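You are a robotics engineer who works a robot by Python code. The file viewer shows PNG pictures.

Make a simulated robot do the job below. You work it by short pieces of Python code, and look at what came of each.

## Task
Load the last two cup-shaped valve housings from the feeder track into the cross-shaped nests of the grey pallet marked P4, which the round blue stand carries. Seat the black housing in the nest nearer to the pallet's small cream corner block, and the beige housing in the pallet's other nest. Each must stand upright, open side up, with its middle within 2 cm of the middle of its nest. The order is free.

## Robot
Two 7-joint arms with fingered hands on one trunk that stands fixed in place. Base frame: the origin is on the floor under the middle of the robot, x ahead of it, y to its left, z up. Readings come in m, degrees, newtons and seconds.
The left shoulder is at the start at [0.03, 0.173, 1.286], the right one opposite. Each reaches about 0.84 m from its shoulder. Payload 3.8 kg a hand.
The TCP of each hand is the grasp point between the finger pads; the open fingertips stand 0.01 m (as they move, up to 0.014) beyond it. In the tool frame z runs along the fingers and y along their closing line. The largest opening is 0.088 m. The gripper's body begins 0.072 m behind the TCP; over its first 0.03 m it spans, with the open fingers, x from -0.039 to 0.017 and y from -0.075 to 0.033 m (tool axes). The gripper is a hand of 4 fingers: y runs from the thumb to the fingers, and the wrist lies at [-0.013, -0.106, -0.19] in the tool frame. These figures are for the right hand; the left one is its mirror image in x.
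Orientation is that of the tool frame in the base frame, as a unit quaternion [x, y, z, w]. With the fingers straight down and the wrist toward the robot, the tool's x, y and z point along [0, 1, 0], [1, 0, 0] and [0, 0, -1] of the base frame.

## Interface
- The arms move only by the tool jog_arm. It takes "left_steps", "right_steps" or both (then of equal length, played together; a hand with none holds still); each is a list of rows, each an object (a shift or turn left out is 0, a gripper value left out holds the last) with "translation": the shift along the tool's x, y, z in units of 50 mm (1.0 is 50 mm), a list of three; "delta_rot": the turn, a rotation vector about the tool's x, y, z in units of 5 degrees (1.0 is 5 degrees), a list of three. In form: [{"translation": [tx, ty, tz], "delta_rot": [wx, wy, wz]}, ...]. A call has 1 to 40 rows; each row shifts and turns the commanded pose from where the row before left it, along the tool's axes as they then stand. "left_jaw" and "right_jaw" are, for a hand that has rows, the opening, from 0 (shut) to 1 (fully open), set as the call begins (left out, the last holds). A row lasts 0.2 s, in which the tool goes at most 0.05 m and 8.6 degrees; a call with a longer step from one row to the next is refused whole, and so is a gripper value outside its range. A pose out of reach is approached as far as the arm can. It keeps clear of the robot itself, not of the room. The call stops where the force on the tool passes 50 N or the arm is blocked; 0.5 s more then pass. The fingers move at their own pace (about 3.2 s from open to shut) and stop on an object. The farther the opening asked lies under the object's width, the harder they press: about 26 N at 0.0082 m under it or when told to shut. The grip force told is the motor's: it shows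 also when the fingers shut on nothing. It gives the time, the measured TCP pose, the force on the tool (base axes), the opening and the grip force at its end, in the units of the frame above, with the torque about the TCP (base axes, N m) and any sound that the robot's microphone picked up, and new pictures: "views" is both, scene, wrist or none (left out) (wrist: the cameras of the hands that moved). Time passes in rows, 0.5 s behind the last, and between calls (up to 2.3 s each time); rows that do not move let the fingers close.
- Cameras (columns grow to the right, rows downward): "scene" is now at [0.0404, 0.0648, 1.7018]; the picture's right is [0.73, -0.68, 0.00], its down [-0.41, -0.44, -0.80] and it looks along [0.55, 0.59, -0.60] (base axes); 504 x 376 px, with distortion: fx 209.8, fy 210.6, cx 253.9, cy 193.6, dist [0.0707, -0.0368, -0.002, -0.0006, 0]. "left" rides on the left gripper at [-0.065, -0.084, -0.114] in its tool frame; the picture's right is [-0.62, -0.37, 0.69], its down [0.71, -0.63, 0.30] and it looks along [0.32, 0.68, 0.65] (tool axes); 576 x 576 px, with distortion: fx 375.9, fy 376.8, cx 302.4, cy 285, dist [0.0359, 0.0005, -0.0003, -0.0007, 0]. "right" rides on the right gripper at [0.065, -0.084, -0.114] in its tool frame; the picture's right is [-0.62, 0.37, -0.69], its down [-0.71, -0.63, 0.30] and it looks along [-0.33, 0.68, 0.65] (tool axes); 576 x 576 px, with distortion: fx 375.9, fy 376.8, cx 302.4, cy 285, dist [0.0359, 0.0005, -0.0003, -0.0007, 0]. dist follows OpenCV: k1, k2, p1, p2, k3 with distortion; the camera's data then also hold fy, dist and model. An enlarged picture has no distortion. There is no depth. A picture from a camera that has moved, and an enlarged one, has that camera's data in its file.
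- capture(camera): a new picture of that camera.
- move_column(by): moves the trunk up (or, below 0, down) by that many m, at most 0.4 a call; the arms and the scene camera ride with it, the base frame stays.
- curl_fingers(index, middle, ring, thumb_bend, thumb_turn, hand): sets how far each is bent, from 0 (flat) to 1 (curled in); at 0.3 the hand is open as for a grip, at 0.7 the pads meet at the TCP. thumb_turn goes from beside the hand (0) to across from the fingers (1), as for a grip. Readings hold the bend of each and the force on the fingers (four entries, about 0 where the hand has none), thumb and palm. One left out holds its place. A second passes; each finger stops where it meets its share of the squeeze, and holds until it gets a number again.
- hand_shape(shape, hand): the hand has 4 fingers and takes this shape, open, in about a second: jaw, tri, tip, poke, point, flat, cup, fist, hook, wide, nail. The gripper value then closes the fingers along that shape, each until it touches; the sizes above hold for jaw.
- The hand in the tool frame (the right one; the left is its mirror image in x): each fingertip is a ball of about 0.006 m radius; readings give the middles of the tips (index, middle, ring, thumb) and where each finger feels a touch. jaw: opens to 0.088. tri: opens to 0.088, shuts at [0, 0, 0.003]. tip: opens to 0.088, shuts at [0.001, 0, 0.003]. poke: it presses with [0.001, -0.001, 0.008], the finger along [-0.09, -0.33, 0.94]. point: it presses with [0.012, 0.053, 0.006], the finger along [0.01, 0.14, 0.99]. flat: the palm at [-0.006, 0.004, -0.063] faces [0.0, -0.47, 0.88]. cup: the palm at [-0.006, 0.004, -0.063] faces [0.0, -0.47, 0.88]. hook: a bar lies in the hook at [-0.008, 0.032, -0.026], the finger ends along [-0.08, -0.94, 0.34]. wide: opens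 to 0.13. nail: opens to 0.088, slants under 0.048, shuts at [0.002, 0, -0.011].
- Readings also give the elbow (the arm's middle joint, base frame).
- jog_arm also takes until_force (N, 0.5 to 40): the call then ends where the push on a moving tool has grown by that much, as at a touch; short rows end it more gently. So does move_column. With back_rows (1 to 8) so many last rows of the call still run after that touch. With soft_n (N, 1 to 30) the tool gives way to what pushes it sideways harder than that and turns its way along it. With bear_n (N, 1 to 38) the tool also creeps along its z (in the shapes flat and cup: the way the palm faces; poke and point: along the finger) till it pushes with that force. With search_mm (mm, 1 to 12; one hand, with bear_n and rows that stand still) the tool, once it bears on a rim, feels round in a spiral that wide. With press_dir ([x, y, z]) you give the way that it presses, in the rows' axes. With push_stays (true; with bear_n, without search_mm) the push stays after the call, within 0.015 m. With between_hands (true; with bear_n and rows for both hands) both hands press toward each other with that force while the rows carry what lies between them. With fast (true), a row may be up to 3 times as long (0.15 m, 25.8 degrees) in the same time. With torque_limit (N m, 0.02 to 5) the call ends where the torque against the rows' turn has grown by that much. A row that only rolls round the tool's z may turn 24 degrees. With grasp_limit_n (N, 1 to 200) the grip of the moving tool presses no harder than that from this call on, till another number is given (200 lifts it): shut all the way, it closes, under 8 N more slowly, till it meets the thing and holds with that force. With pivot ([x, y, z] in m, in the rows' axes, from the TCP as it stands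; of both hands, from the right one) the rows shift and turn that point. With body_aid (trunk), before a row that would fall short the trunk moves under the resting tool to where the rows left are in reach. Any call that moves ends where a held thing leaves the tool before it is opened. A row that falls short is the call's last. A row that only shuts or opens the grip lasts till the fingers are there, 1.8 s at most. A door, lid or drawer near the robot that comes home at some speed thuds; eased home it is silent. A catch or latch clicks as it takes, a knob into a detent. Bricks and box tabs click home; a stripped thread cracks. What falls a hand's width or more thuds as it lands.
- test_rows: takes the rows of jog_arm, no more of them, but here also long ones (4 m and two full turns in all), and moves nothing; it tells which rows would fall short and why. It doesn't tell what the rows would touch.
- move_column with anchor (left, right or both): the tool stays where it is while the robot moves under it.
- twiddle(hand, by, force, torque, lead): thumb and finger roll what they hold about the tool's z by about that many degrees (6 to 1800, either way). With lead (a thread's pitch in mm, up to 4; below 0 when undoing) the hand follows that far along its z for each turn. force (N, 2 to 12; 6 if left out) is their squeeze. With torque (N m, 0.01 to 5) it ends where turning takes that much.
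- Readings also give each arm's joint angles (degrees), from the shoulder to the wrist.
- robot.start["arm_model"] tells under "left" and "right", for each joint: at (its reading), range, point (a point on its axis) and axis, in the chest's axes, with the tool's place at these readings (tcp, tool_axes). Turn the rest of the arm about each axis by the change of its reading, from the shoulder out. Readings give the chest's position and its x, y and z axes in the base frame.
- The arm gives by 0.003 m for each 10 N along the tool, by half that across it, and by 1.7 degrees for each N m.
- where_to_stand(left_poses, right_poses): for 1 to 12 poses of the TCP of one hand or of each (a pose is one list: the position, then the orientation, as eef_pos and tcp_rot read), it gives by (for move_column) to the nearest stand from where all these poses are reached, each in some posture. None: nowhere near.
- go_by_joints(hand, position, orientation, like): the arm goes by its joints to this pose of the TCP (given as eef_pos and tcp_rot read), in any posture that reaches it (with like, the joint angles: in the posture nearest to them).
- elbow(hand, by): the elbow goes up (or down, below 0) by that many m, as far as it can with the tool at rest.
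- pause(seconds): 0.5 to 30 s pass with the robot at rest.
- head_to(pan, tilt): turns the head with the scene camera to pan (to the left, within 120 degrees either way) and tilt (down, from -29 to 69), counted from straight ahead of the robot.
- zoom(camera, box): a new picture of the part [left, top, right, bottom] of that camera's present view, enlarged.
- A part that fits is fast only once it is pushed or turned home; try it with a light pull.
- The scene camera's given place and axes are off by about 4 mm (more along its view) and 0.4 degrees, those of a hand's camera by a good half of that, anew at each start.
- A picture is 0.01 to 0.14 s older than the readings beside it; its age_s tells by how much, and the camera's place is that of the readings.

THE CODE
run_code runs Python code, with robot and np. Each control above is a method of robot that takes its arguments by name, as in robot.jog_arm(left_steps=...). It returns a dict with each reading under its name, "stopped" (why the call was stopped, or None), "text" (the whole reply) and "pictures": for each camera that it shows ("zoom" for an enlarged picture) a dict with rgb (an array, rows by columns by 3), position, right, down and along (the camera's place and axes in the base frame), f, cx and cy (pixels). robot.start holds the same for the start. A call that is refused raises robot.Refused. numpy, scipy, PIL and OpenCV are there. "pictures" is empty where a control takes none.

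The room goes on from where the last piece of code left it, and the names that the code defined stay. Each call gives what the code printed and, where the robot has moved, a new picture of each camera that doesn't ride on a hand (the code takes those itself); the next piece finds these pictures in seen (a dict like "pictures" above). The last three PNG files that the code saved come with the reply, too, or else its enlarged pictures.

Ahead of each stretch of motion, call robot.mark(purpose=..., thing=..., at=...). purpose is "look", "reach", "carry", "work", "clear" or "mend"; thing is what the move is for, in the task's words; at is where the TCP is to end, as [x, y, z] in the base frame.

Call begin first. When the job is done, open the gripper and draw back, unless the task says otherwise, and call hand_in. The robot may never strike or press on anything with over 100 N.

Request:
begin()

```text
The code runs in /workdir/runs/start0.
t: 0.0
left_eef_pos: [0.3691, 0.4272, 1.1831]
left_tcp_rot: [0.707, 0.707, 0.001, -0.001]
left_contact_force: [0.3, 0.1, -0.4]
left_moment: [-0.01, 0.04, 0.01]
left_opening: 0.0875
left_grip_force: 0.0
left_shape: jaw
left_bend: [0.3, 0.3, 0.3, 0.3, 0.97]
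left_finger forces: [0.0, 0.1, 0.1, 0.1, 0.0, 0.0]
left_fingertips: [[-0.0045, 0.0489, 0.0024], [0.009, 0.0498, 0.0029], [0.0231, 0.0501, 0.0006], [-0.0006, -0.0496, 0.0008]]
left_joint angles: [34.7, 4.3, -9.2, 121.7, -136.3, -19.4, 92.3]
left_elbow: [0.0768, 0.3203, 1.5757]
right_eef_pos: [0.4224, 0.0763, 1.1766]
right_tcp_rot: [0.707, 0.707, 0.001, 0.0]
right_contact_force: [-0.1, 0.2, 1.0]
right_moment: [0.02, -0.02, -0.01]
right_opening: 0.0877
right_grip_force: 0.1
right_shape: jaw
right_bend: [0.3, 0.3, 0.3, 0.3, 0.97]
right_finger forces: [0.0, 0.1, 0.1, 0.0, 0.0, 0.1]
right_fingertips: [[0.0045, 0.0493, 0.0023], [-0.009, 0.0501, 0.0027], [-0.0231, 0.05, 0.0], [-0.0003, -0.0493, 0.0011]]
right_joint angles: [-88.7, 57.4, -62.8, 118.0, 40.1, 14.5, 4.3]
right_elbow: [0.0722, 0.0341, 1.5304]
trunk travel left (down, up): [-0.293, 0.297]
chest position: [-0.0005, 0.0017, 1.2853]
chest axes: [[1.0, -0.0004, -0.0002], [0.0004, 1.0, -0.0002], [0.0002, 0.0002, 1.0]]
head pan, tilt: [47.0, 36.6]
at 0 s; pictures: scene
```

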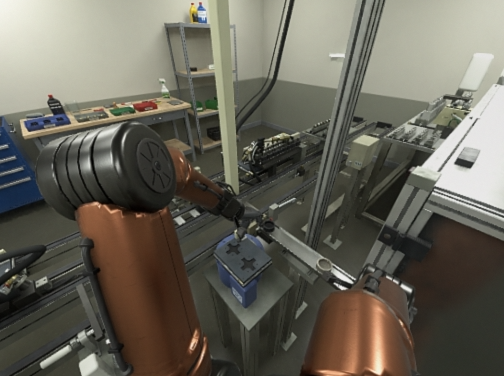

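```python
from PIL import Image
import json
print({k:v for k,v in robot.start.items() if k not in('pictures','text')})
p=robot.start['pictures']['scene']
print({k:v for k,v in p.items() if k!='rgb'})
z=robot.zoom(camera='scene',box=[190,180,370,315])
print({k:v for k,v in z['pictures']['zoom'].items() if k!='rgb'}, z['pictures']['zoom']['rgb'].shape)
Image.fromarray(z['pictures']['zoom']['rgb']).save('z1.png')
l=robot.capture(camera='left'); r=robot.capture(camera='right')
Image.fromarray(l['pictures']['left']['rgb']).save('l.png')
Image.fromarray(r['pictures']['right']['rgb']).save('r.png')
print({k:v for k,v in l['pictures']['left'].items() if k!='rgb'})
print({k:v for k,v in r['pictures']['right'].items() if k!='rgb'})
```

```text
{'stopped': None, 't': 0.0, 'left_eef_pos': [0.3691, 0.4272, 1.1831], 'left_tcp_rot': [0.707, 0.707, 0.001, -0.001], 'left_contact_force': [0.3, 0.1, -0.4], 'left_moment': [-0.01, 0.04, 0.01], 'left_opening': 0.0875, 'left_grip_force': 0.0, 'left_shape': 'jaw', 'left_bend': [0.3, 0.3, 0.3, 0.3, 0.97], 'left_finger forces': [0.0, 0.1, 0.1, 0.1, 0.0, 0.0], 'left_fingertips': [[-0.0045, 0.0489, 0.0024], [0.009, 0.0498, 0.0029], [0.0231, 0.0501, 0.0006], [-0.0006, -0.0496, 0.0008]], 'left_joint angles': [34.7, 4.3, -9.2, 121.7, -136.3, -19.4, 92.3], 'left_elbow': [0.0768, 0.3203, 1.5757], 'right_eef_pos': [0.4224, 0.0763, 1.1766], 'right_tcp_rot': [0.707, 0.707, 0.001, 0.0], 'right_contact_force': [-0.1, 0.2, 1.0], 'right_moment': [0.02, -0.02, -0.01], 'right_opening': 0.0877, 'right_grip_force': 0.1, 'right_shape': 'jaw', 'right_bend': [0.3, 0.3, 0.3, 0.3, 0.97], 'right_finger forces': [0.0, 0.1, 0.1, 0.0, 0.0, 0.1], 'right_fingertips': [[0.0045, 0.0493, 0.0023], [-0.009, 0.0501, 0.0027], [-0.0231, 0.05, 0.0], [-0.0003, -0.0493, 0.0011]], 'right_joint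 angles': [-88.7, 57.4, -62.8, 118.0, 40.1, 14.5, 4.3], 'right_elbow': [0.0722, 0.0341, 1.5304], 'trunk travel left (down, up)': [-0.293, 0.297], 'chest position': [-0.0005, 0.0017, 1.2853], 'chest axes': [[1.0, -0.0004, -0.0002], [0.0004, 1.0, -0.0002], [0.0002, 0.0002, 1.0]], 'head pan, tilt': [47.0, 36.6], 'arm_model': {'left': {'at': [34.7, 4.25, -9.22, 121.73, -136.3, -19.35, 92.33], 'range': [[-129.0, 129.0], [-84.0, 118.0], [-147.0, 147.0], [2.0, 147.0], [-164.0, 164.0], [-115.0, 115.0], [-172.0, 172.0]], 'point': [[0.0298, 0.119, -0.1483], [0.0298, 0.1732, 0.0003], [0.0357, 0.2101, 0.0895], [0.0749, 0.3184, 0.2868], [0.1452, 0.3731, 0.238], [0.2624, 0.4401, 0.0872], [0.3045, 0.4401, 0.0313]], 'axis': [[-0.0002, 0.3427, 0.9394], [-0.5693, 0.7723, -0.2819], [-0.0608, -0.3814, -0.9224], [-0.6933, 0.681, -0.2359], [-0.5788, -0.3311, 0.7452], [0.7979, -0.0411, 0.6015], [-0.602, 0.0001, 0.7985]], 'slides': [False, False, False, False, False, False, False], 'tcp': [0.3683, 0.4275, -0.1026], 'tool_axes': [[0.0003, 1.0, 0.0002], [1.0, -0.0003, 0.0002], [0.0002, 0.0002, -1.0]]}, 'right': {'at': [-88.7, 57.45, -62.85, 117.98, 40.06, 14.45, 4.31], 'range': [[-129.0, 129.0], [-84.0, 118.0], [-147.0, 147.0], [2.0, 147.0], [-164.0, 164.0], [-115.0, 115.0], [-172.0, 172.0]], 'point': [[0.0298, -0.1194, -0.1483], [0.0298, -0.1737, 0.0002], [0.0316, -0.115, 0.0771], [0.0677, 0.0342, 0.2463], [0.1576, 0.0607, 0.2071], [0.3158, 0.0645, 0.0809], [0.3579, 0.0645, 0.025]], 'axis': [[0.0002, 0.3431, -0.9393], [-0.9998, 0.0214, 0.0076], [0.019, 0.607, 0.7945], [-0.4453, 0.7166, -0.5368], [0.7816, 0.0186, -0.6235], [-0.0597, 0.9972, -0.045], [0.602, 0.0, -0.7985]], 'slides': [False, False, False, False, False, False, False], 'tcp': [0.4217, 0.0771, -0.1089], 'tool_axes': [[0.0004, 1.0, 0.0003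], [1.0, -0.0004, 0.0002], [0.0002, 0.0003, -1.0]]}}}
{'position': array([0.0404, 0.0648, 1.7018]), 'right': array([ 0.7316, -0.6817,  0.    ]), 'down': array([-0.4064, -0.4362, -0.8028]), 'along': array([ 0.5473,  0.5874, -0.5962]), 'f': 209.8, 'cx': 253.9, 'cy': 193.6, 'fy': 210.6, 'dist': array([ 0.0707, -0.0368, -0.002 , -0.0006,  0.    ]), 'model': 'radial', 'age_s': 0.042}
{'position': array([0.0404, 0.0648, 1.7018]), 'right': array([ 0.7316, -0.6817,  0.    ]), 'down': array([-0.4064, -0.4362, -0.8028]), 'along': array([ 0.5473,  0.5874, -0.5962]), 'f': 595.3, 'cx': 180.0, 'cy': 38.4, 'age_s': 0.042} (376, 504, 3)
{'position': array([0.2837, 0.3635, 1.2965]), 'right': array([-0.3693, -0.6196, -0.6925]), 'down': array([-0.6293,  0.7151, -0.3043]), 'along': array([ 0.6839,  0.3233, -0.6541]), 'f': 375.9, 'cx': 302.4, 'cy': 285.0, 'fy': 376.8, 'dist': array([ 0.0359,  0.0005, -0.0003, -0.0007,  0.    ]), 'model': 'radial', 'age_s': 0.042}
{'position': array([0.3378, 0.143 , 1.291 ]), 'right': array([ 0.3671, -0.6212,  0.6923]), 'down': array([-0.6308, -0.7133, -0.3056]), 'along': array([ 0.6837, -0.3245, -0.6537]), 'f': 375.9, 'cx': 302.4, 'cy': 285.0, 'fy': 376.8, 'dist': array([ 0.0359,  0.0005, -0.0003, -0.0007,  0.    ]), 'model': 'radial', 'age_s': 0.024}
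at 0 s; pictures: z1.png, l.png, r.png
```

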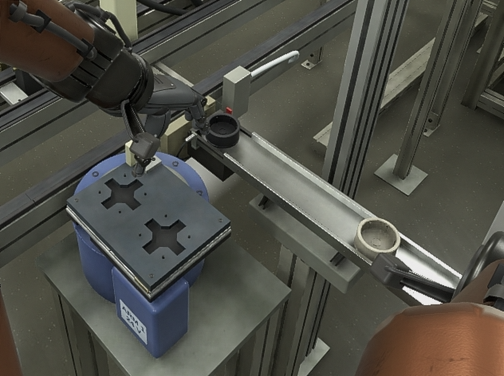

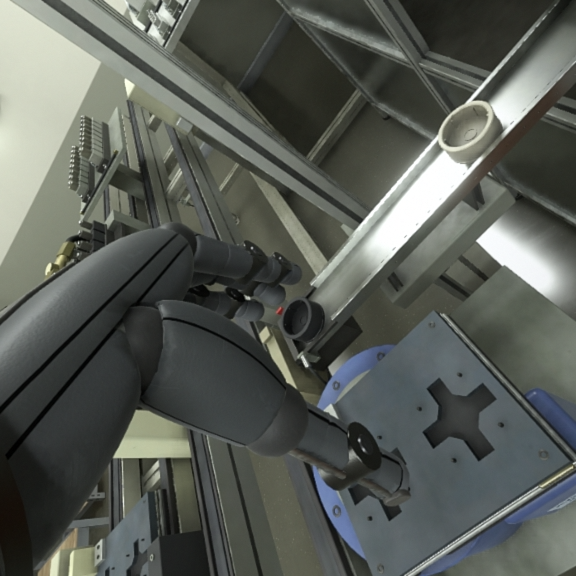

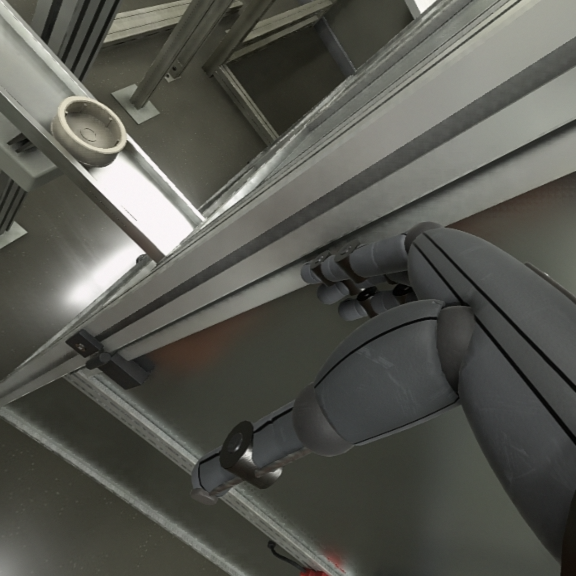

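```python
import cv2
from scipy.spatial.transform import Rotation as Rot
def ray(p,u,v):
    if 'dist' in p:
        K=np.array([[p['f'],0,p['cx']],[0,p['fy'],p['cy']],[0,0,1]])
        x,y=cv2.undistortPoints(np.array([[[u,v]]],float),K,np.array(p['dist'],float))[0,0]
    else:
        x=(u-p['cx'])/p['f'];y=(v-p['cy'])/p.get('fy',p['f'])
    d=np.array(p['along'])+x*np.array(p['right'])+y*np.array(p['down'])
    return np.array(p['position']),d/np.linalg.norm(d)
def proj(p,X):
    X=np.atleast_2d(np.array(X,float))-p['position']
    c=np.stack([X@p['right'],X@p['down'],X@p['along']],1)
    if 'dist' in p:
        K=np.array([[p['f'],0,p['cx']],[0,p['fy'],p['cy']],[0,0,1]])
        return cv2.projectPoints(c,np.zeros(3),np.zeros(3),K,np.array(p['dist'],float))[0][:,0]
    return np.stack([p['cx']+p['f']*c[:,0]/c[:,2],p['cy']+p.get('fy',p['f'])*c[:,1]/c[:,2]],1)
def tri(*obs):
    A=np.zeros((3,3));b=np.zeros(3);rs=[ray(*o) for o in obs]
    for o,d in rs:
        M=np.eye(3)-np.outer(d,d);A+=M;b+=M@o
    X=np.linalg.solve(A,b)
    return X.round(4),[round(float(np.linalg.norm(np.cross(X-o,d))),4) for o,d in rs]
def onz(p,u,v,z):
    o,d=ray(p,u,v);return (o+d*(z-o[2])/d[2]).round(4)
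def zoom(cam,box,name,scale=2):
    z=robot.zoom(camera=cam,box=box)['pictures']['zoom']
    im=Image.fromarray(z['rgb']); 
    if scale!=1: im=im.resize((int(im.width*scale),int(im.height*scale)),Image.LANCZOS)
    im.save(name);return z
S0=robot.start['pictures']['scene'];L0=l['pictures']['left'];R0=r['pictures']['right'];Z1=z['pictures']['zoom']
zp=zoom('scene',[206,230,278,284],'a.png')
zb=zoom('scene',[245,205,293,241],'b.png')
zc=zoom('scene',[301,247,349,283],'c.png')
print(tri((Z1,378,235),(L0,467,125),(R0,92,123)))
print(tri((Z1,222,124),(L0,296,319)))
print(tri((Z1,164,237),(L0,459,419)))
```

```text
(array([0.6181, 0.2592, 0.9472]), [0.0048, 0.0011, 0.0048])
(array([0.6148, 0.5715, 0.9459]), [0.0005, 0.0005])
(array([0.3918, 0.4761, 0.9288]), [0.0008, 0.0008])
at 0 s; pictures: a.png, b.png, c.png
```

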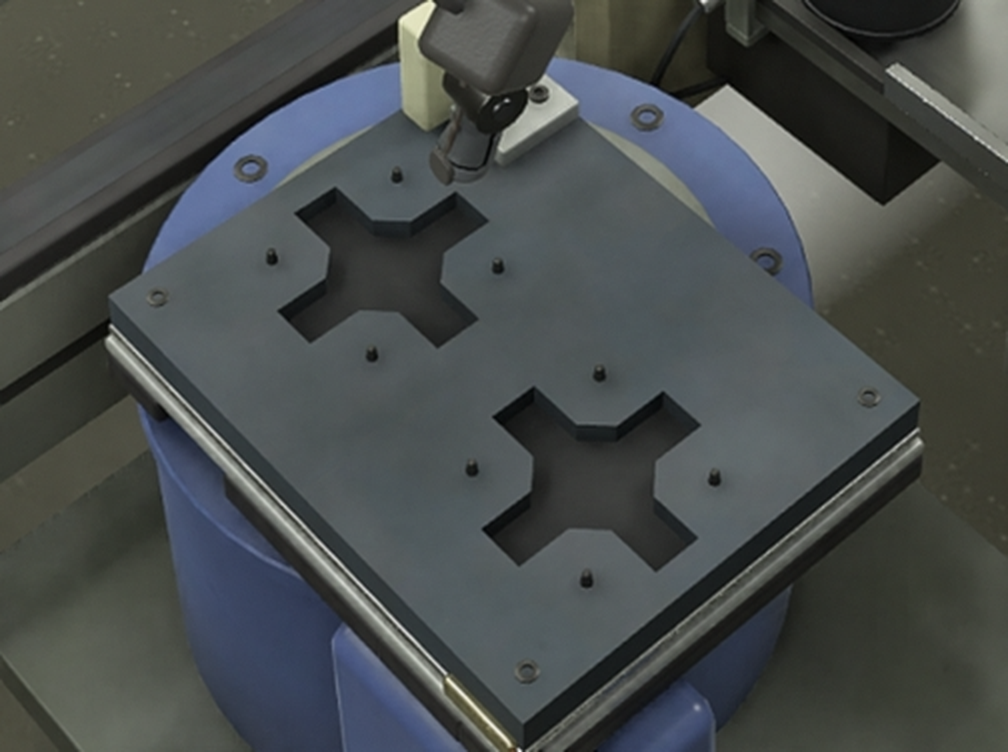

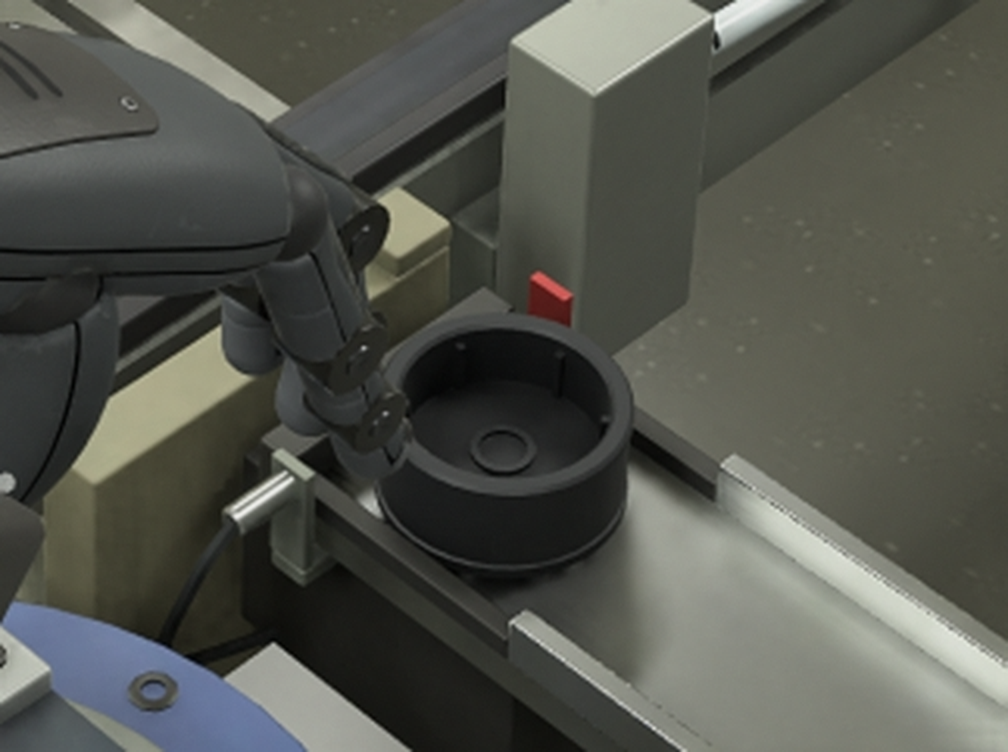

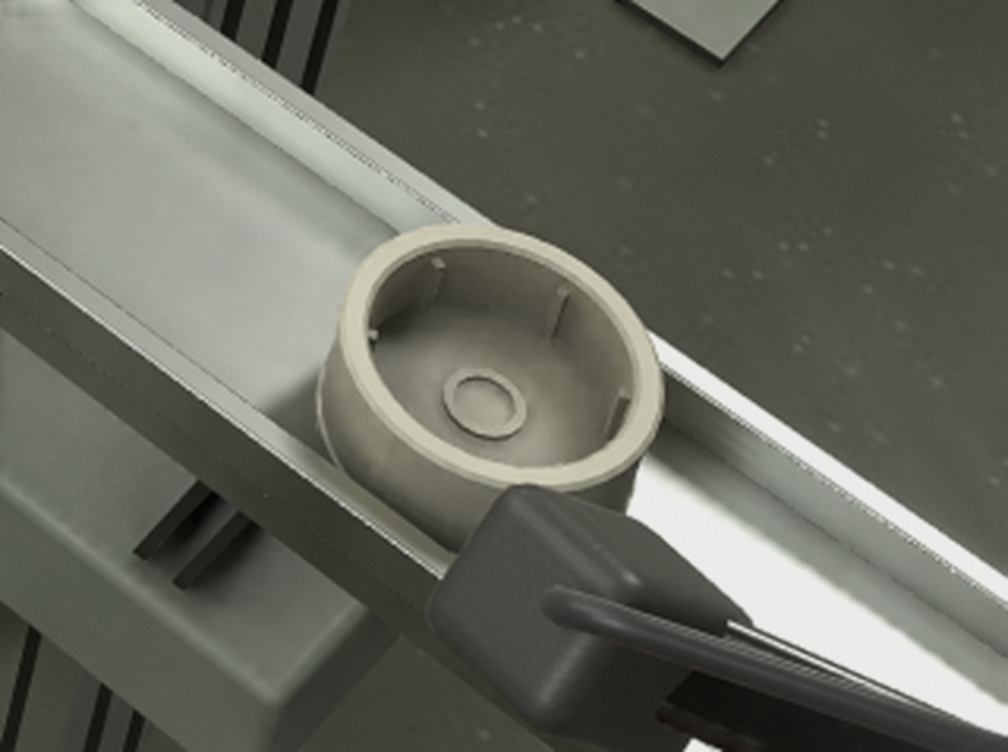

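```python
lp=zoom('left',[316,300,576,560],'a.png',1.75)
lb=zoom('left',[250,270,360,380],'b.png',1.75)
lc=zoom('left',[420,80,520,180],'c.png',1.75)
```

```text
at 0 s; pictures: a.png, b.png, c.png
```

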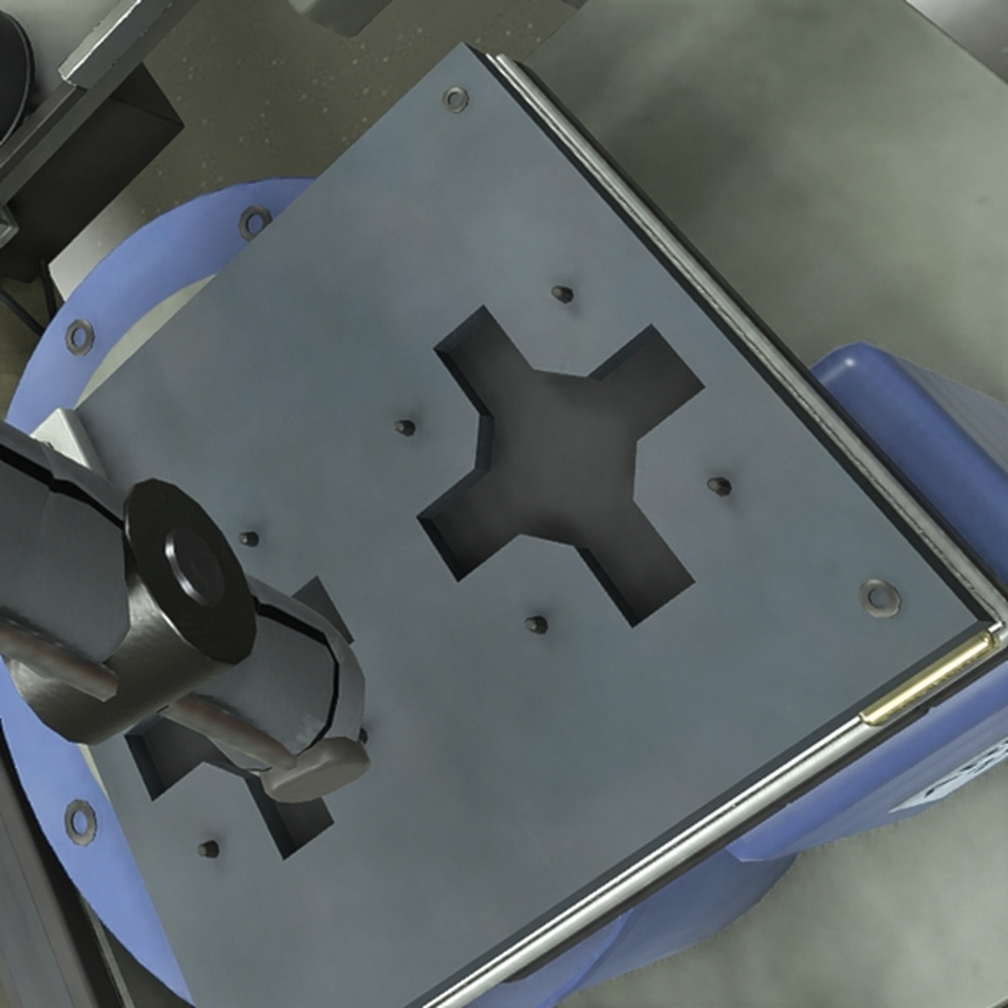

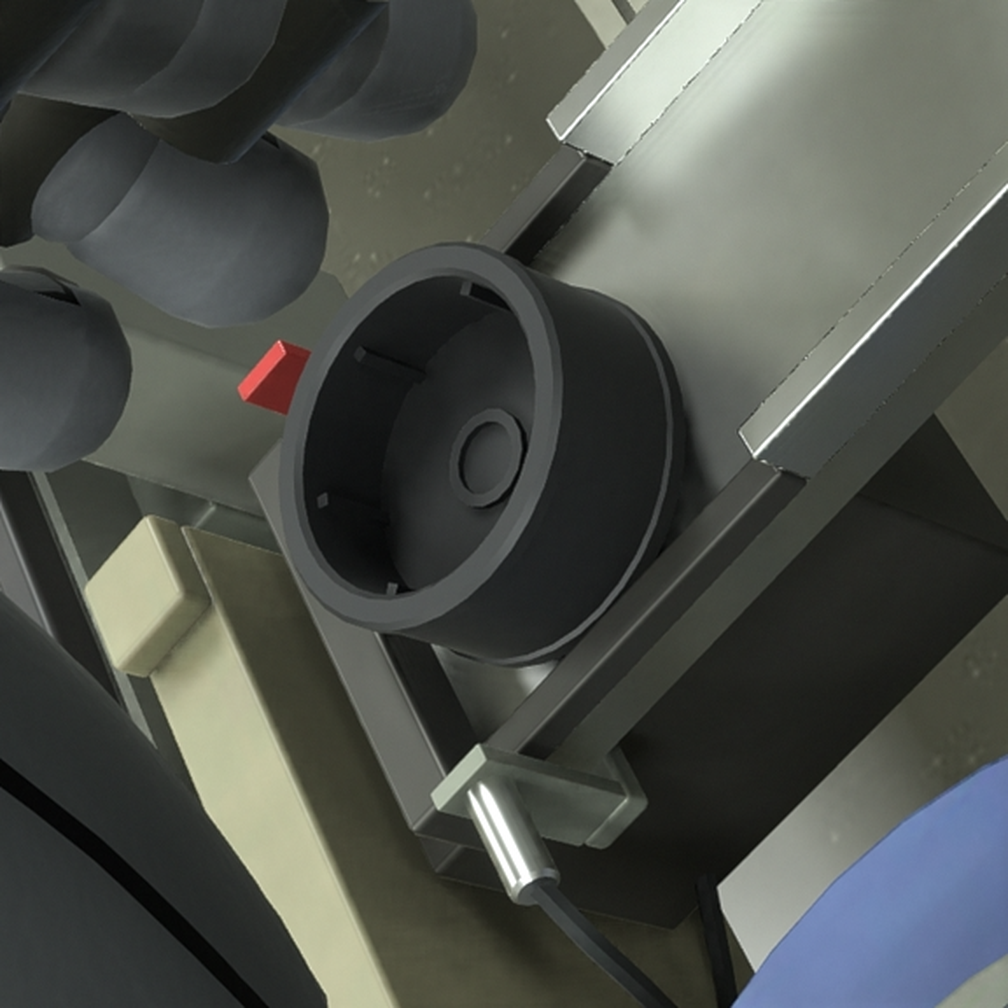

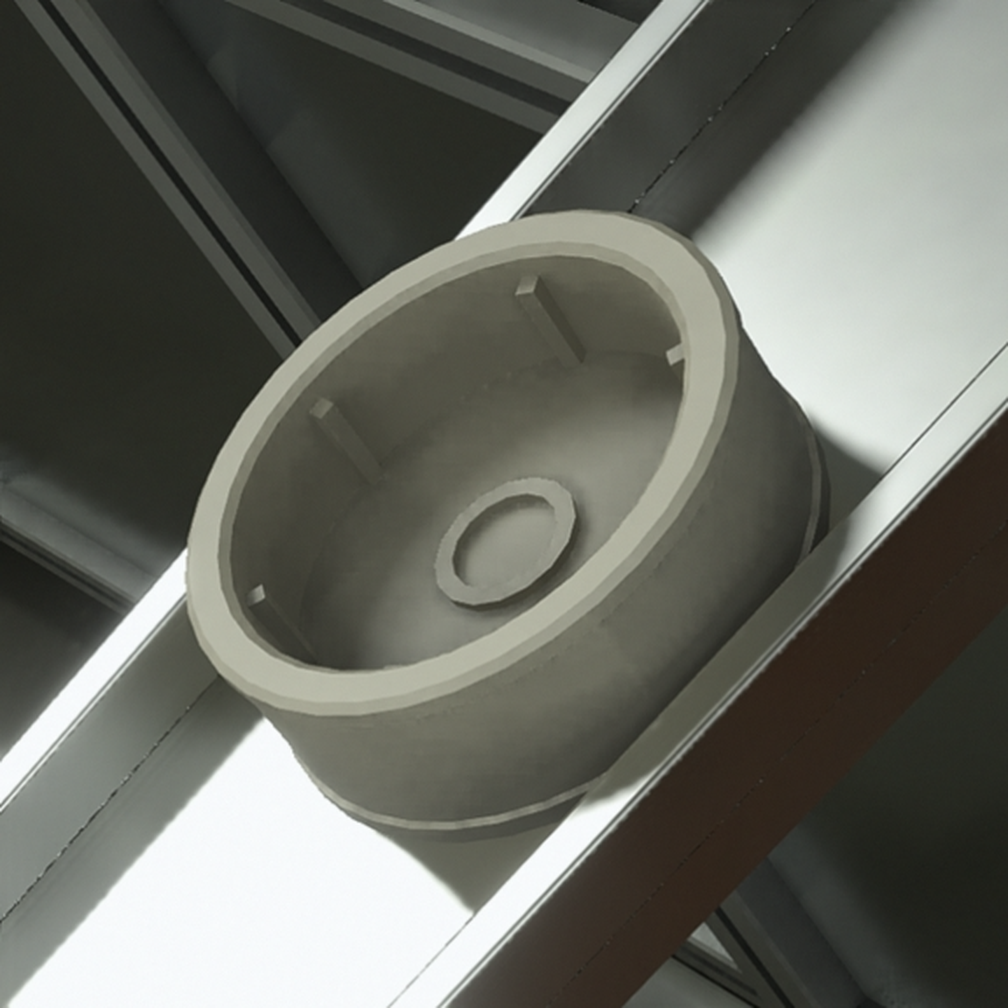

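```python
def T(pa,a,sa,pb,b,sb): return tri((pa,(a[0]+.5)/sa-.5,(a[1]+.5)/sa-.5),(pb,(b[0]+.5)/sb-.5,(b[1]+.5)/sb-.5))
for n,a,b in [('screwR',(868,397),(455,99)),('screwN',(527,671),(880,597)),('p1',(714,478),(562,294)),('p2',(587,579),(719,486)),('p3',(472,468),(536,624)),('p4',(600,373),(404,427)),('q1',(498,266),(249,539)),('q3',(272,257),(208,849)),('cornerR',(918,400),(464,42)),('cornerN',(524,724),(979,621)),
  ('c1',(664,392),(484,305)),('c2',(700,425),(653,324)),('c3',(657,571),(705,387)),('c2b',(697,538),(653,324)),('c1b',(700,425),(484,305)),('c4',(519,566),(695,581)),('c5',(482,529),(634,627)),('c6',(493,417),(459,582)),('c7',(534,386),(417,517)),('c8',(664,392),(434,348))]:
    print(n,T(zp,a,2,lp,b,1.75))
for n,a,b in [('blk ring',(503,451),(487,457)),('blk rim c',(505,405),(421,436)),('rail near end',(518,617),(747,442)),('rail far end',(730,461),(556,130)),('red',(535,274),(243,392)),('sensor',(292,465),(459,779))]:
    print(n,T(zb,a,2,lb,b,1.75))
for n,a,b in [('bg ring',(485,403),(507,541)),('bg rim c',(501,358),(463,462))]:
    print(n,T(zc,a,2,lc,b,1.75))
rc=zoom('right',[40,80,140,180],'a.png',1.75)
s2=zoom('scene',[230,100,504,304],'b.png')
s3=zoom('scene',[200,260,280,320],'c.png')
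```

```text
screwR (array([0.4717, 0.4357, 0.9382]), [0.0024, 0.0024])
screwN (array([0.3341, 0.4377, 0.9353]), [0.0013, 0.0013])
p1 (array([0.4183, 0.4483, 0.9343]), [0.002, 0.002])
p2 (array([0.3667, 0.4487, 0.9341]), [0.0013, 0.0013])
p3 (array([0.3688, 0.5043, 0.9274]), [0.0011, 0.0011])
p4 (array([0.4219, 0.5043, 0.9262]), [0.0017, 0.0017])
q1 (array([0.4333, 0.569 , 0.909 ]), [0.0012, 0.0012])
q3 (array([0.3763, 0.6198, 0.9167]), [0.0007, 0.0007])
cornerR (array([0.4809, 0.4237, 0.9401]), [0.0022, 0.0022])
cornerN (array([0.3224, 0.426 , 0.9359]), [0.0009, 0.0009])
c1 (array([0.4027, 0.45  , 0.991 ]), [0.0048, 0.0048])
c2 (array([0.3724, 0.4142, 1.0347]), [0.0035, 0.0035])
c3 (array([0.3837, 0.4369, 0.934 ]), [0.0014, 0.0014])
c2b (array([0.3999, 0.4364, 0.935 ]), [0.0019, 0.0019])
c1b (array([0.429 , 0.4656, 0.9329]), [0.0021, 0.0021])
c4 (array([0.3558, 0.4667, 0.9316]), [0.0013, 0.0013])
c5 (array([0.3561, 0.4843, 0.9305]), [0.001, 0.001])
c6 (array([0.3867, 0.5159, 0.9242]), [0.001, 0.001])
c7 (array([0.4043, 0.5162, 0.9235]), [0.0014, 0.0014])
c8 (array([0.431 , 0.4842, 0.9287]), [0.0019, 0.0019])
blk ring (array([0.6088, 0.5644, 0.939 ]), [0.002, 0.002])
blk rim c (array([0.6097, 0.5655, 0.9524]), [0.0016, 0.0016])
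rail near end (array([0.5782, 0.5291, 0.9327]), [0.0024, 0.0024])
rail far end (array([0.6547, 0.5313, 0.9284]), [0.0019, 0.0019])
red (array([0.6522, 0.5954, 0.9464]), [0.001, 0.001])
sensor (array([0.5531, 0.5803, 0.9606]), [0.0017, 0.0017])
bg ring (array([0.6286, 0.2582, 0.918 ]), [0.0021, 0.0021])
bg rim c (array([0.6275, 0.2576, 0.9341]), [0.0017, 0.0017])
at 0 s; pictures: a.png, b.png, c.png
```

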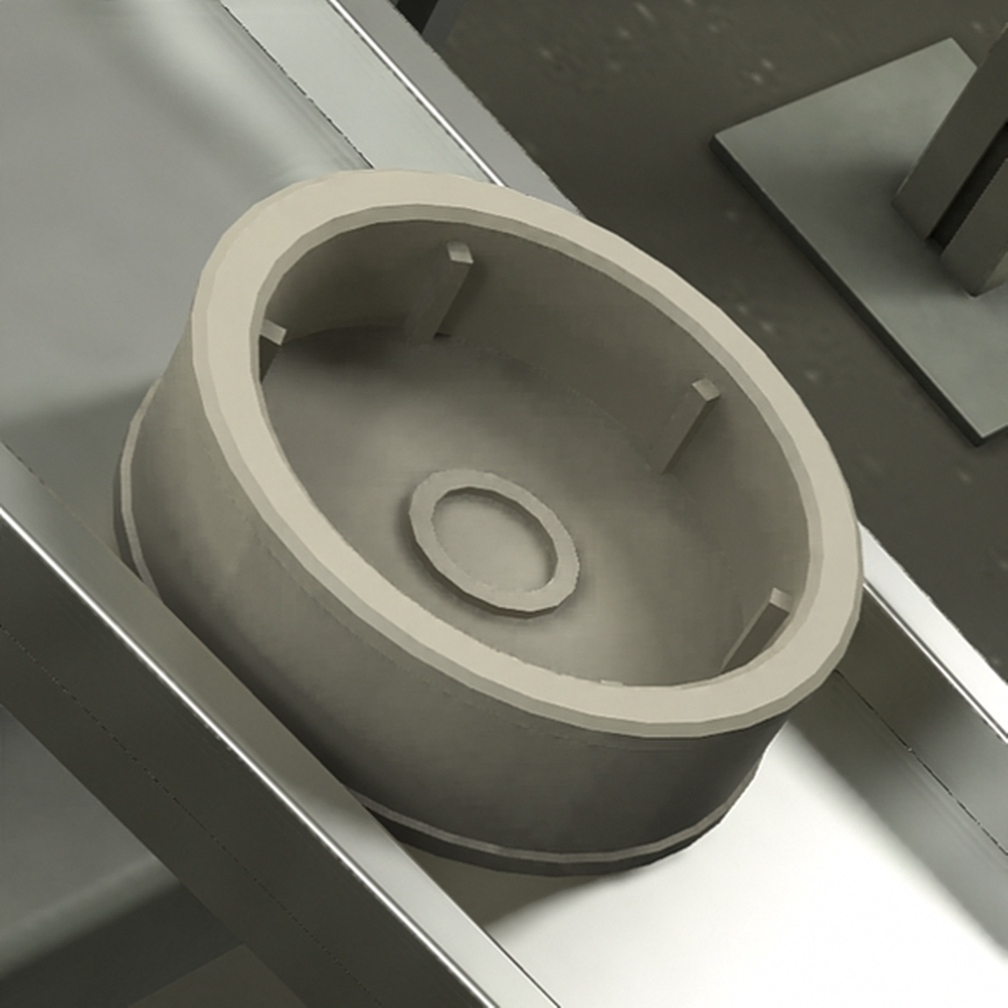

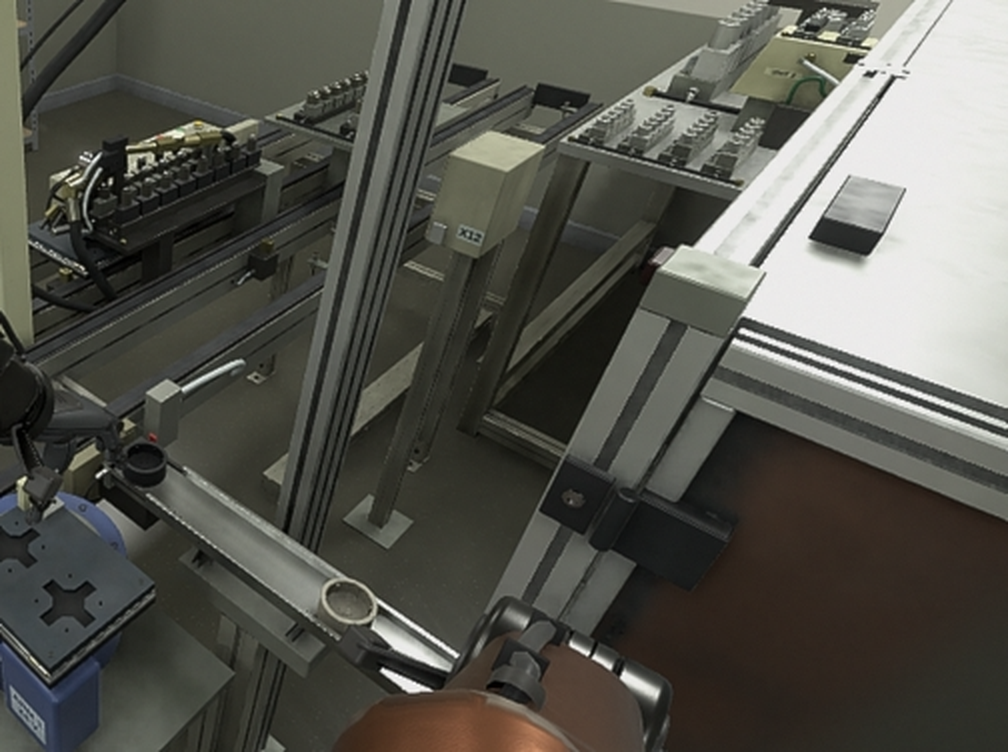

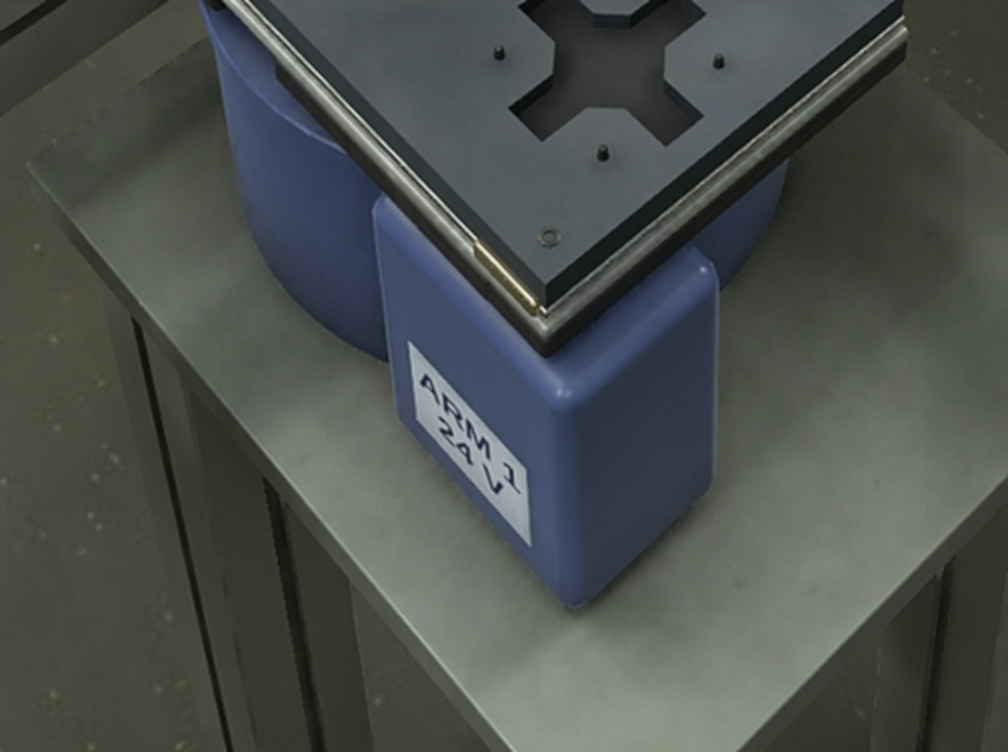

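```python
from scipy.optimize import least_squares
OBS=[]
def add(cam,p,s,pts):
    for n,(u,v) in pts.items(): OBS.append((cam,p,(u+.5)/s-.5,(v+.5)/s-.5,n))
add('scene',zp,2,dict(screwR=(868,397),screwN=(527,671),screwL=(157,297),p1=(714,478),p2=(587,579),p3=(472,468),p4=(600,373),q1=(498,266),q3=(272,257),q2=(372,354),q4=(397,175),cR=(918,400),cN=(524,724),cL=(109,296),
  a1=(700,425),a2=(697,538),a3=(657,571),a4=(519,566),a5=(482,529),a6=(493,417),a7=(534,386),a8=(664,392),
  b1=(488,219),b2=(478,320),b3=(438,348),b4=(309,343),b5=(277,311),b6=(294,213),b7=(335,187),b8=(457,192)))
add('left',lp,1.75,dict(screwR=(455,99),screwN=(880,597),p1=(562,294),p2=(719,486),p3=(536,624),p4=(404,427),q1=(249,539),q3=(208,849),cR=(464,42),cN=(979,621),
  a1=(484,305),a2=(653,324),a3=(705,387),a4=(695,581),a5=(634,627),a6=(459,582),a7=(417,517),a8=(434,348),b2=(318,575),b4=(333,823),b5=(285,859),b6=(154,800)))
add('scene',zb,2,dict(kring=(503,451),railN=(518,617),railF=(730,461),krib1=(461,346),krib2=(560,354),krib3=(606,420)))
add('left',lb,1.75,dict(kring=(487,457),railN=(747,442),railF=(556,130),krib1=(322,499),krib2=(360,354),krib3=(467,289)))
add('scene',zc,2,dict(gring=(485,403),grib1=(439,263),grib2=(563,291),grib0=(373,335),grib3=(625,394)))
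add('left',lc,1.75,dict(gring=(507,541),grib1=(322,408),grib2=(527,286),grib0=(257,594),grib3=(676,354)))
add('right',rc,1.75,dict(gring=(494,541),grib1=(459,252),grib2=(706,391),grib0=(271,331),grib3=(780,599)))
GROUPS=[['cR','cN','cL']+['a%d'%i for i in range(1,9)]+['b%d'%i for i in range(1,9)],['screwR','screwN','screwL'],['p1','p2','p3','p4','q1','q2','q3','q4'],['railN','railF'],['krib1','krib2','krib3'],['grib0','grib1','grib2','grib3']]
CAMS=['scene','left','right'];ERR={c:np.zeros(6) for c in CAMS}
def corr(cam,p,e=None):
    e=ERR[cam] if e is None else e
    M=np.stack([p['right'],p['down'],p['along']],1)
    q=dict(p);q['position']=p['position']+M@e[:3]
    M2=M@Rot.from_rotvec(e[3:]).as_matrix()
    q['right'],q['down'],q['along']=M2.T
    return q
PT={}
def BA(verbose=True):
    names=sorted({o[4] for o in OBS});ix={n:i for i,n in enumerate(names)}
    X0=[]
    for n in names:
        os_=[(o[1],o[2],o[3]) for o in OBS if o[4]==n]
        X0.append(PT[n] if n in PT else (tri(*os_)[0] if len(os_)>1 else onz(*os_[0],0.92)))
    Ms=np.array([np.stack([o[1]['right'],o[1]['down'],o[1]['along']],1) for o in OBS]);Ps=np.array([o[1]['position'] for o in OBS])
    Ds=np.array([np.linalg.solve(M,ray(o[1],o[2],o[3])[1]) for M,o in zip(Ms,OBS)]);Ds/=np.linalg.norm(Ds,axis=1)[:,None]
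    ci=np.array([CAMS.index(o[0]) for o in OBS]);pi=np.array([ix[o[4]] for o in OBS])
    sig=np.array([[.003,.003,.005]+[np.radians(.3)]*3,[.002,.002,.003]+[np.radians(.2)]*3,[.002,.002,.003]+[np.radians(.2)]*3])
    def res(x):
        E=x[:18].reshape(3,6);X=x[18:].reshape(-1,3)
        c=np.einsum('nji,nj->ni',Ms,X[pi]-Ps)-E[ci,:3]
        c=Rot.from_rotvec(E[ci,3:]).inv().apply(c);c/=np.linalg.norm(c,axis=1)[:,None]
        r_=[((c-Ds)/0.0006).ravel(),(E/sig).ravel()]
        for g in GROUPS:
            zz=X[[ix[n] for n in g if n in ix],2];r_.append((zz-zz.mean())/0.0003)
        return np.concatenate(r_)
    s=least_squares(res,np.concatenate([np.zeros(18),np.ravel(X0)]),loss='soft_l1',x_scale=0.003)
    for i,c in enumerate(CAMS): ERR[c]=s.x[6*i:6*i+6]
    for n in names: PT[n]=s.x[18+3*ix[n]:21+3*ix[n]]
    C=np.linalg.pinv(s.jac.T@s.jac);sd=np.sqrt(np.diag(C))
    rr=np.linalg.norm(s.fun[:3*len(OBS)].reshape(-1,3),axis=1)
    print('rms',np.sqrt((rr**2).mean()),[(OBS[i][0],OBS[i][4],round(rr[i],1)) for i in np.argsort(-rr)[:5]])
    for c in CAMS: print(c,(ERR[c][:3]*1000).round(1),np.degrees(ERR[c][3:]).round(2))
    if verbose:
        for n in names: print(n,PT[n].round(4),sd[18+3*ix[n]:21+3*ix[n]].round(4))
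BA()
```

```text
rms 12.18209724412067 [('left', 'grib0', np.float64(66.9)), ('left', 'grib3', np.float64(65.8)), ('left', 'grib2', np.float64(44.9)), ('left', 'grib1', np.float64(29.4)), ('scene', 'grib2', np.float64(2.8))]
scene [0.  1.2 2. ] [ 0.3   0.05 -0.12]
left [-0.9  0.7 -1. ] [-0.07 -0.02 -0.31]
right [0.7 0.3 1.6] [-0.33  0.02  0.1 ]
a1 [0.4246 0.4616 0.9474] [0.0031 0.0031 0.0052]
a2 [0.3972 0.4336 0.9474] [0.0029 0.0029 0.0052]
a3 [0.3807 0.4339 0.9474] [0.0028 0.0029 0.0052]
a4 [0.3529 0.4618 0.9474] [0.0026 0.0032 0.0052]
a5 [0.3527 0.4784 0.9474] [0.0026 0.0033 0.0052]
a6 [0.3801 0.5062 0.9474] [0.0028 0.0035 0.0052]
a7 [0.3968 0.5062 0.9474] [0.0029 0.0035 0.0052]
a8 [0.4246 0.4781 0.9474] [0.0031 0.0033 0.0052]
b1 [0.4281 0.5652 0.9474] [0.0033 0.0041 0.0052]
b2 [0.4007 0.5367 0.9474] [0.003  0.0038 0.0052]
b3 [0.3842 0.537  0.9474] [0.003  0.0039 0.0052]
b4 [0.3562 0.5656 0.9474] [0.0028 0.0041 0.0052]
b5 [0.3561 0.5817 0.9474] [0.0028 0.0043 0.0052]
b6 [0.3836 0.6091 0.9474] [0.003  0.0046 0.0052]
b7 [0.4    0.6093 0.9474] [0.0032 0.0046 0.0052]
b8 [0.4279 0.5806 0.9474] [0.0033 0.0043 0.0052]
cL [0.3209 0.6227 0.9474] [0.0028 0.0048 0.0052]
cN [0.3213 0.4235 0.9475] [0.0025 0.0029 0.0052]
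cR [0.4793 0.4233 0.9474] [0.0035 0.0028 0.0052]
grib0 [0.6026 0.2746 0.9546] [0.0044 0.0024 0.0053]
grib1 [0.6255 0.2741 0.9549] [0.0047 0.0024 0.0053]
grib2 [0.6359 0.2537 0.9548] [0.0048 0.0024 0.0053]
grib3 [0.6248 0.2344 0.9545] [0.0047 0.0023 0.0053]
gring [0.6287 0.2603 0.9229] [0.0047 0.0023 0.0057]
krib1 [0.6377 0.6036 0.9312] [0.0057 0.005  0.0065]
krib2 [0.6534 0.5848 0.9312] [0.0059 0.0047 0.0065]
krib3 [0.645  0.5615 0.9312] [0.0058 0.0045 0.0065]
kring [0.6278 0.5792 0.9195] [0.0065 0.0052 0.0076]
p1 [0.4146 0.445  0.948 ] [0.003  0.003  0.0053]
p2 [0.364 0.445 0.948] [0.0027 0.003  0.0053]
p3 [0.3639 0.4961 0.948 ] [0.0027 0.0035 0.0053]
p4 [0.4145 0.4959 0.948 ] [0.0031 0.0035 0.0053]
q1 [0.418  0.5483 0.948 ] [0.0031 0.004  0.0053]
q2 [0.3676 0.5487 0.948 ] [0.0029 0.0041 0.0053]
q3 [0.3674 0.5999 0.948 ] [0.0029 0.0046 0.0053]
q4 [0.4178 0.5991 0.948 ] [0.0033 0.0045 0.0053]
railF [0.6666 0.5394 0.9185] [0.0061 0.0043 0.0067]
railN [0.5919 0.5391 0.9186] [0.0052 0.0042 0.0067]
screwL [0.3316 0.6118 0.9479] [0.0029 0.0048 0.0054]
screwN [0.3327 0.4345 0.9479] [0.0025 0.003  0.0054]
screwR [0.4691 0.4345 0.9478] [0.0035 0.0029 0.0054]
at 0 s; pictures: none, as the robot has not moved
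```

```python
OBS[:]=[o for o in OBS if not(o[0]=='left' and o[4].startswith('grib'))]
add('left',lc,1.75,dict(grib2=(322,408),grib3=(527,286),grib1=(257,594)))
PT.clear();BA()
def OZ(cam,p,s,pts,z): 
    q=corr(cam,p);return np.array([onz(q,(u+.5)/s-.5,(v+.5)/s-.5,z) for u,v in pts])
def fitc(P):
    A=np.c_[2*P[:,:2],np.ones(len(P))];s=np.linalg.lstsq(A,(P[:,:2]**2).sum(1),rcond=None)[0]
    return s[:2].round(4),round(np.sqrt(s[2]+s[0]**2+s[1]**2),4)
for z_ in (0.93,0.935,0.94,0.945,0.95):
    print(z_,'beige',fitc(OZ('left',lc,1.75,[(187,590),(205,484),(285,360),(455,241),(580,209),(690,243),(740,340),(700,490),(540,650),(340,716),(230,682)],z_)),
     fitc(OZ('right',rc,1.75,[(191,320),(250,206),(370,169),(580,216),(770,370),(862,560),(835,665),(660,738),(430,675),(240,490)],z_)),
     fitc(OZ('scene',zc,2,[(339,320),(380,245),(460,224),(580,261),(650,337),(664,400),(620,473),(420,455),(360,395)],z_)))
    print(z_,'black',fitc(OZ('left',lb,1.75,[(279,480),(310,350),(380,268),(460,242),(535,280),(563,400),(520,540),(440,615),(380,630),(305,590)],z_)),
      fitc(OZ('scene',zb,2,[(400,350),(450,320),(510,313),(590,336),(633,400),(600,468),(520,496),(440,484)],z_)))
```

```text
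rms 0.4039365652072464 [('scene', 'cN', np.float64(1.1)), ('scene', 'screwR', np.float64(1.1)), ('scene', 'b2', np.float64(1.0)), ('scene', 'railN', np.float64(0.9)), ('scene', 'b6', np.float64(0.8))]
scene [-0.6  0.4  4. ] [ 0.34  0.1  -0.  ]
left [-1.5  0.4 -0.5] [-0.08 -0.11 -0.02]
right [0.5 1.4 1.7] [-0.07  0.08 -0.07]
a1 [0.425  0.4627 0.9492] [0.003  0.0031 0.0053]
a2 [0.3975 0.4349 0.9492] [0.0028 0.0029 0.0053]
a3 [0.3811 0.4352 0.9492] [0.0027 0.0029 0.0053]
a4 [0.3535 0.4631 0.9492] [0.0025 0.0031 0.0053]
a5 [0.3533 0.4797 0.9493] [0.0026 0.0033 0.0053]
a6 [0.3808 0.5074 0.9492] [0.0027 0.0036 0.0053]
a7 [0.3974 0.5073 0.9492] [0.0029 0.0036 0.0053]
a8 [0.425  0.4792 0.9492] [0.003  0.0033 0.0053]
b1 [0.4288 0.5662 0.9492] [0.0032 0.0043 0.0053]
b2 [0.4014 0.5378 0.9492] [0.0029 0.0039 0.0053]
b3 [0.3849 0.5381 0.9492] [0.0029 0.0039 0.0053]
b4 [0.3572 0.5668 0.9492] [0.0026 0.0042 0.0053]
b5 [0.3571 0.583  0.9492] [0.0027 0.0044 0.0053]
b6 [0.3847 0.6102 0.9492] [0.0029 0.0047 0.0053]
b7 [0.4009 0.6103 0.9492] [0.003  0.0047 0.0053]
b8 [0.4286 0.5816 0.9492] [0.0032 0.0044 0.0053]
cL [0.322  0.6239 0.9492] [0.0026 0.0048 0.0053]
cN [0.3219 0.425  0.9493] [0.0024 0.0028 0.0053]
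cR [0.4793 0.4243 0.9492] [0.0035 0.0028 0.0053]
grib0 [0.6176 0.2823 0.9343] [0.0048 0.0023 0.0054]
grib1 [0.642  0.2824 0.9344] [0.005  0.0023 0.0054]
grib2 [0.6544 0.2614 0.9343] [0.0052 0.0022 0.0054]
grib3 [0.6421 0.2403 0.9343] [0.005  0.0022 0.0054]
gring [0.6295 0.2612 0.9218] [0.0049 0.0022 0.0056]
krib1 [0.6373 0.6035 0.9339] [0.0059 0.0052 0.0064]
krib2 [0.6528 0.5847 0.9339] [0.0061 0.005  0.0064]
krib3 [0.6443 0.5615 0.9339] [0.006  0.0047 0.0064]
kring [0.6274 0.5793 0.9222] [0.0066 0.0054 0.0076]
p1 [0.4149 0.4462 0.9498] [0.003  0.003  0.0054]
p2 [0.3645 0.4464 0.9498] [0.0026 0.003  0.0054]
p3 [0.3645 0.4974 0.9498] [0.0026 0.0035 0.0054]
p4 [0.4151 0.497  0.9498] [0.003  0.0035 0.0054]
q1 [0.4187 0.5493 0.9498] [0.0031 0.0041 0.0054]
q2 [0.3684 0.5499 0.9498] [0.0028 0.0041 0.0054]
q3 [0.3684 0.6011 0.9498] [0.0028 0.0047 0.0054]
q4 [0.4186 0.6    0.9498] [0.0032 0.0047 0.0054]
railF [0.6662 0.5397 0.9207] [0.0063 0.0045 0.0066]
railN [0.5918 0.5396 0.9208] [0.0053 0.0044 0.0066]
screwL [0.3326 0.613  0.9497] [0.0027 0.0049 0.0054]
screwN [0.3333 0.436  0.9497] [0.0024 0.0029 0.0054]
screwR [0.4691 0.4356 0.9496] [0.0035 0.0029 0.0054]
0.93 beige (array([0.6368, 0.2592]), np.float64(0.0321)) (array([0.6355, 0.2637]), np.float64(0.032)) (array([0.6354, 0.2632]), np.float64(0.0317))
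0.93 black (array([0.6354, 0.5843]), np.float64(0.0323)) (array([0.6338, 0.5851]), np.float64(0.0319))
0.935 beige (array([0.632 , 0.2606]), np.float64(0.0317)) (array([0.6314, 0.262 ]), np.float64(0.0316)) (array([0.6315, 0.262 ]), np.float64(0.0315))
0.935 black (array([0.6306, 0.5813]), np.float64(0.0318)) (array([0.6299, 0.5818]), np.float64(0.0317))
0.94 beige (array([0.6272, 0.262 ]), np.float64(0.0313)) (array([0.6272, 0.2603]), np.float64(0.0311)) (array([0.6276, 0.2607]), np.float64(0.0313))
0.94 black (array([0.6258, 0.5783]), np.float64(0.0314)) (array([0.6261, 0.5784]), np.float64(0.0315))
0.945 beige (array([0.6224, 0.2635]), np.float64(0.0308)) (array([0.6231, 0.2586]), np.float64(0.0307)) (array([0.6238, 0.2594]), np.float64(0.0311))
0.945 black (array([0.6211, 0.5754]), np.float64(0.0309)) (array([0.6222, 0.575 ]), np.float64(0.0312))
0.95 beige (array([0.6176, 0.2649]), np.float64(0.0304)) (array([0.619 , 0.2569]), np.float64(0.0302)) (array([0.6199, 0.2582]), np.float64(0.0309))
0.95 black (array([0.6163, 0.5724]), np.float64(0.0305)) (array([0.6184, 0.5717]), np.float64(0.031))
at 0 s; pictures: none, as the robot has not moved
```

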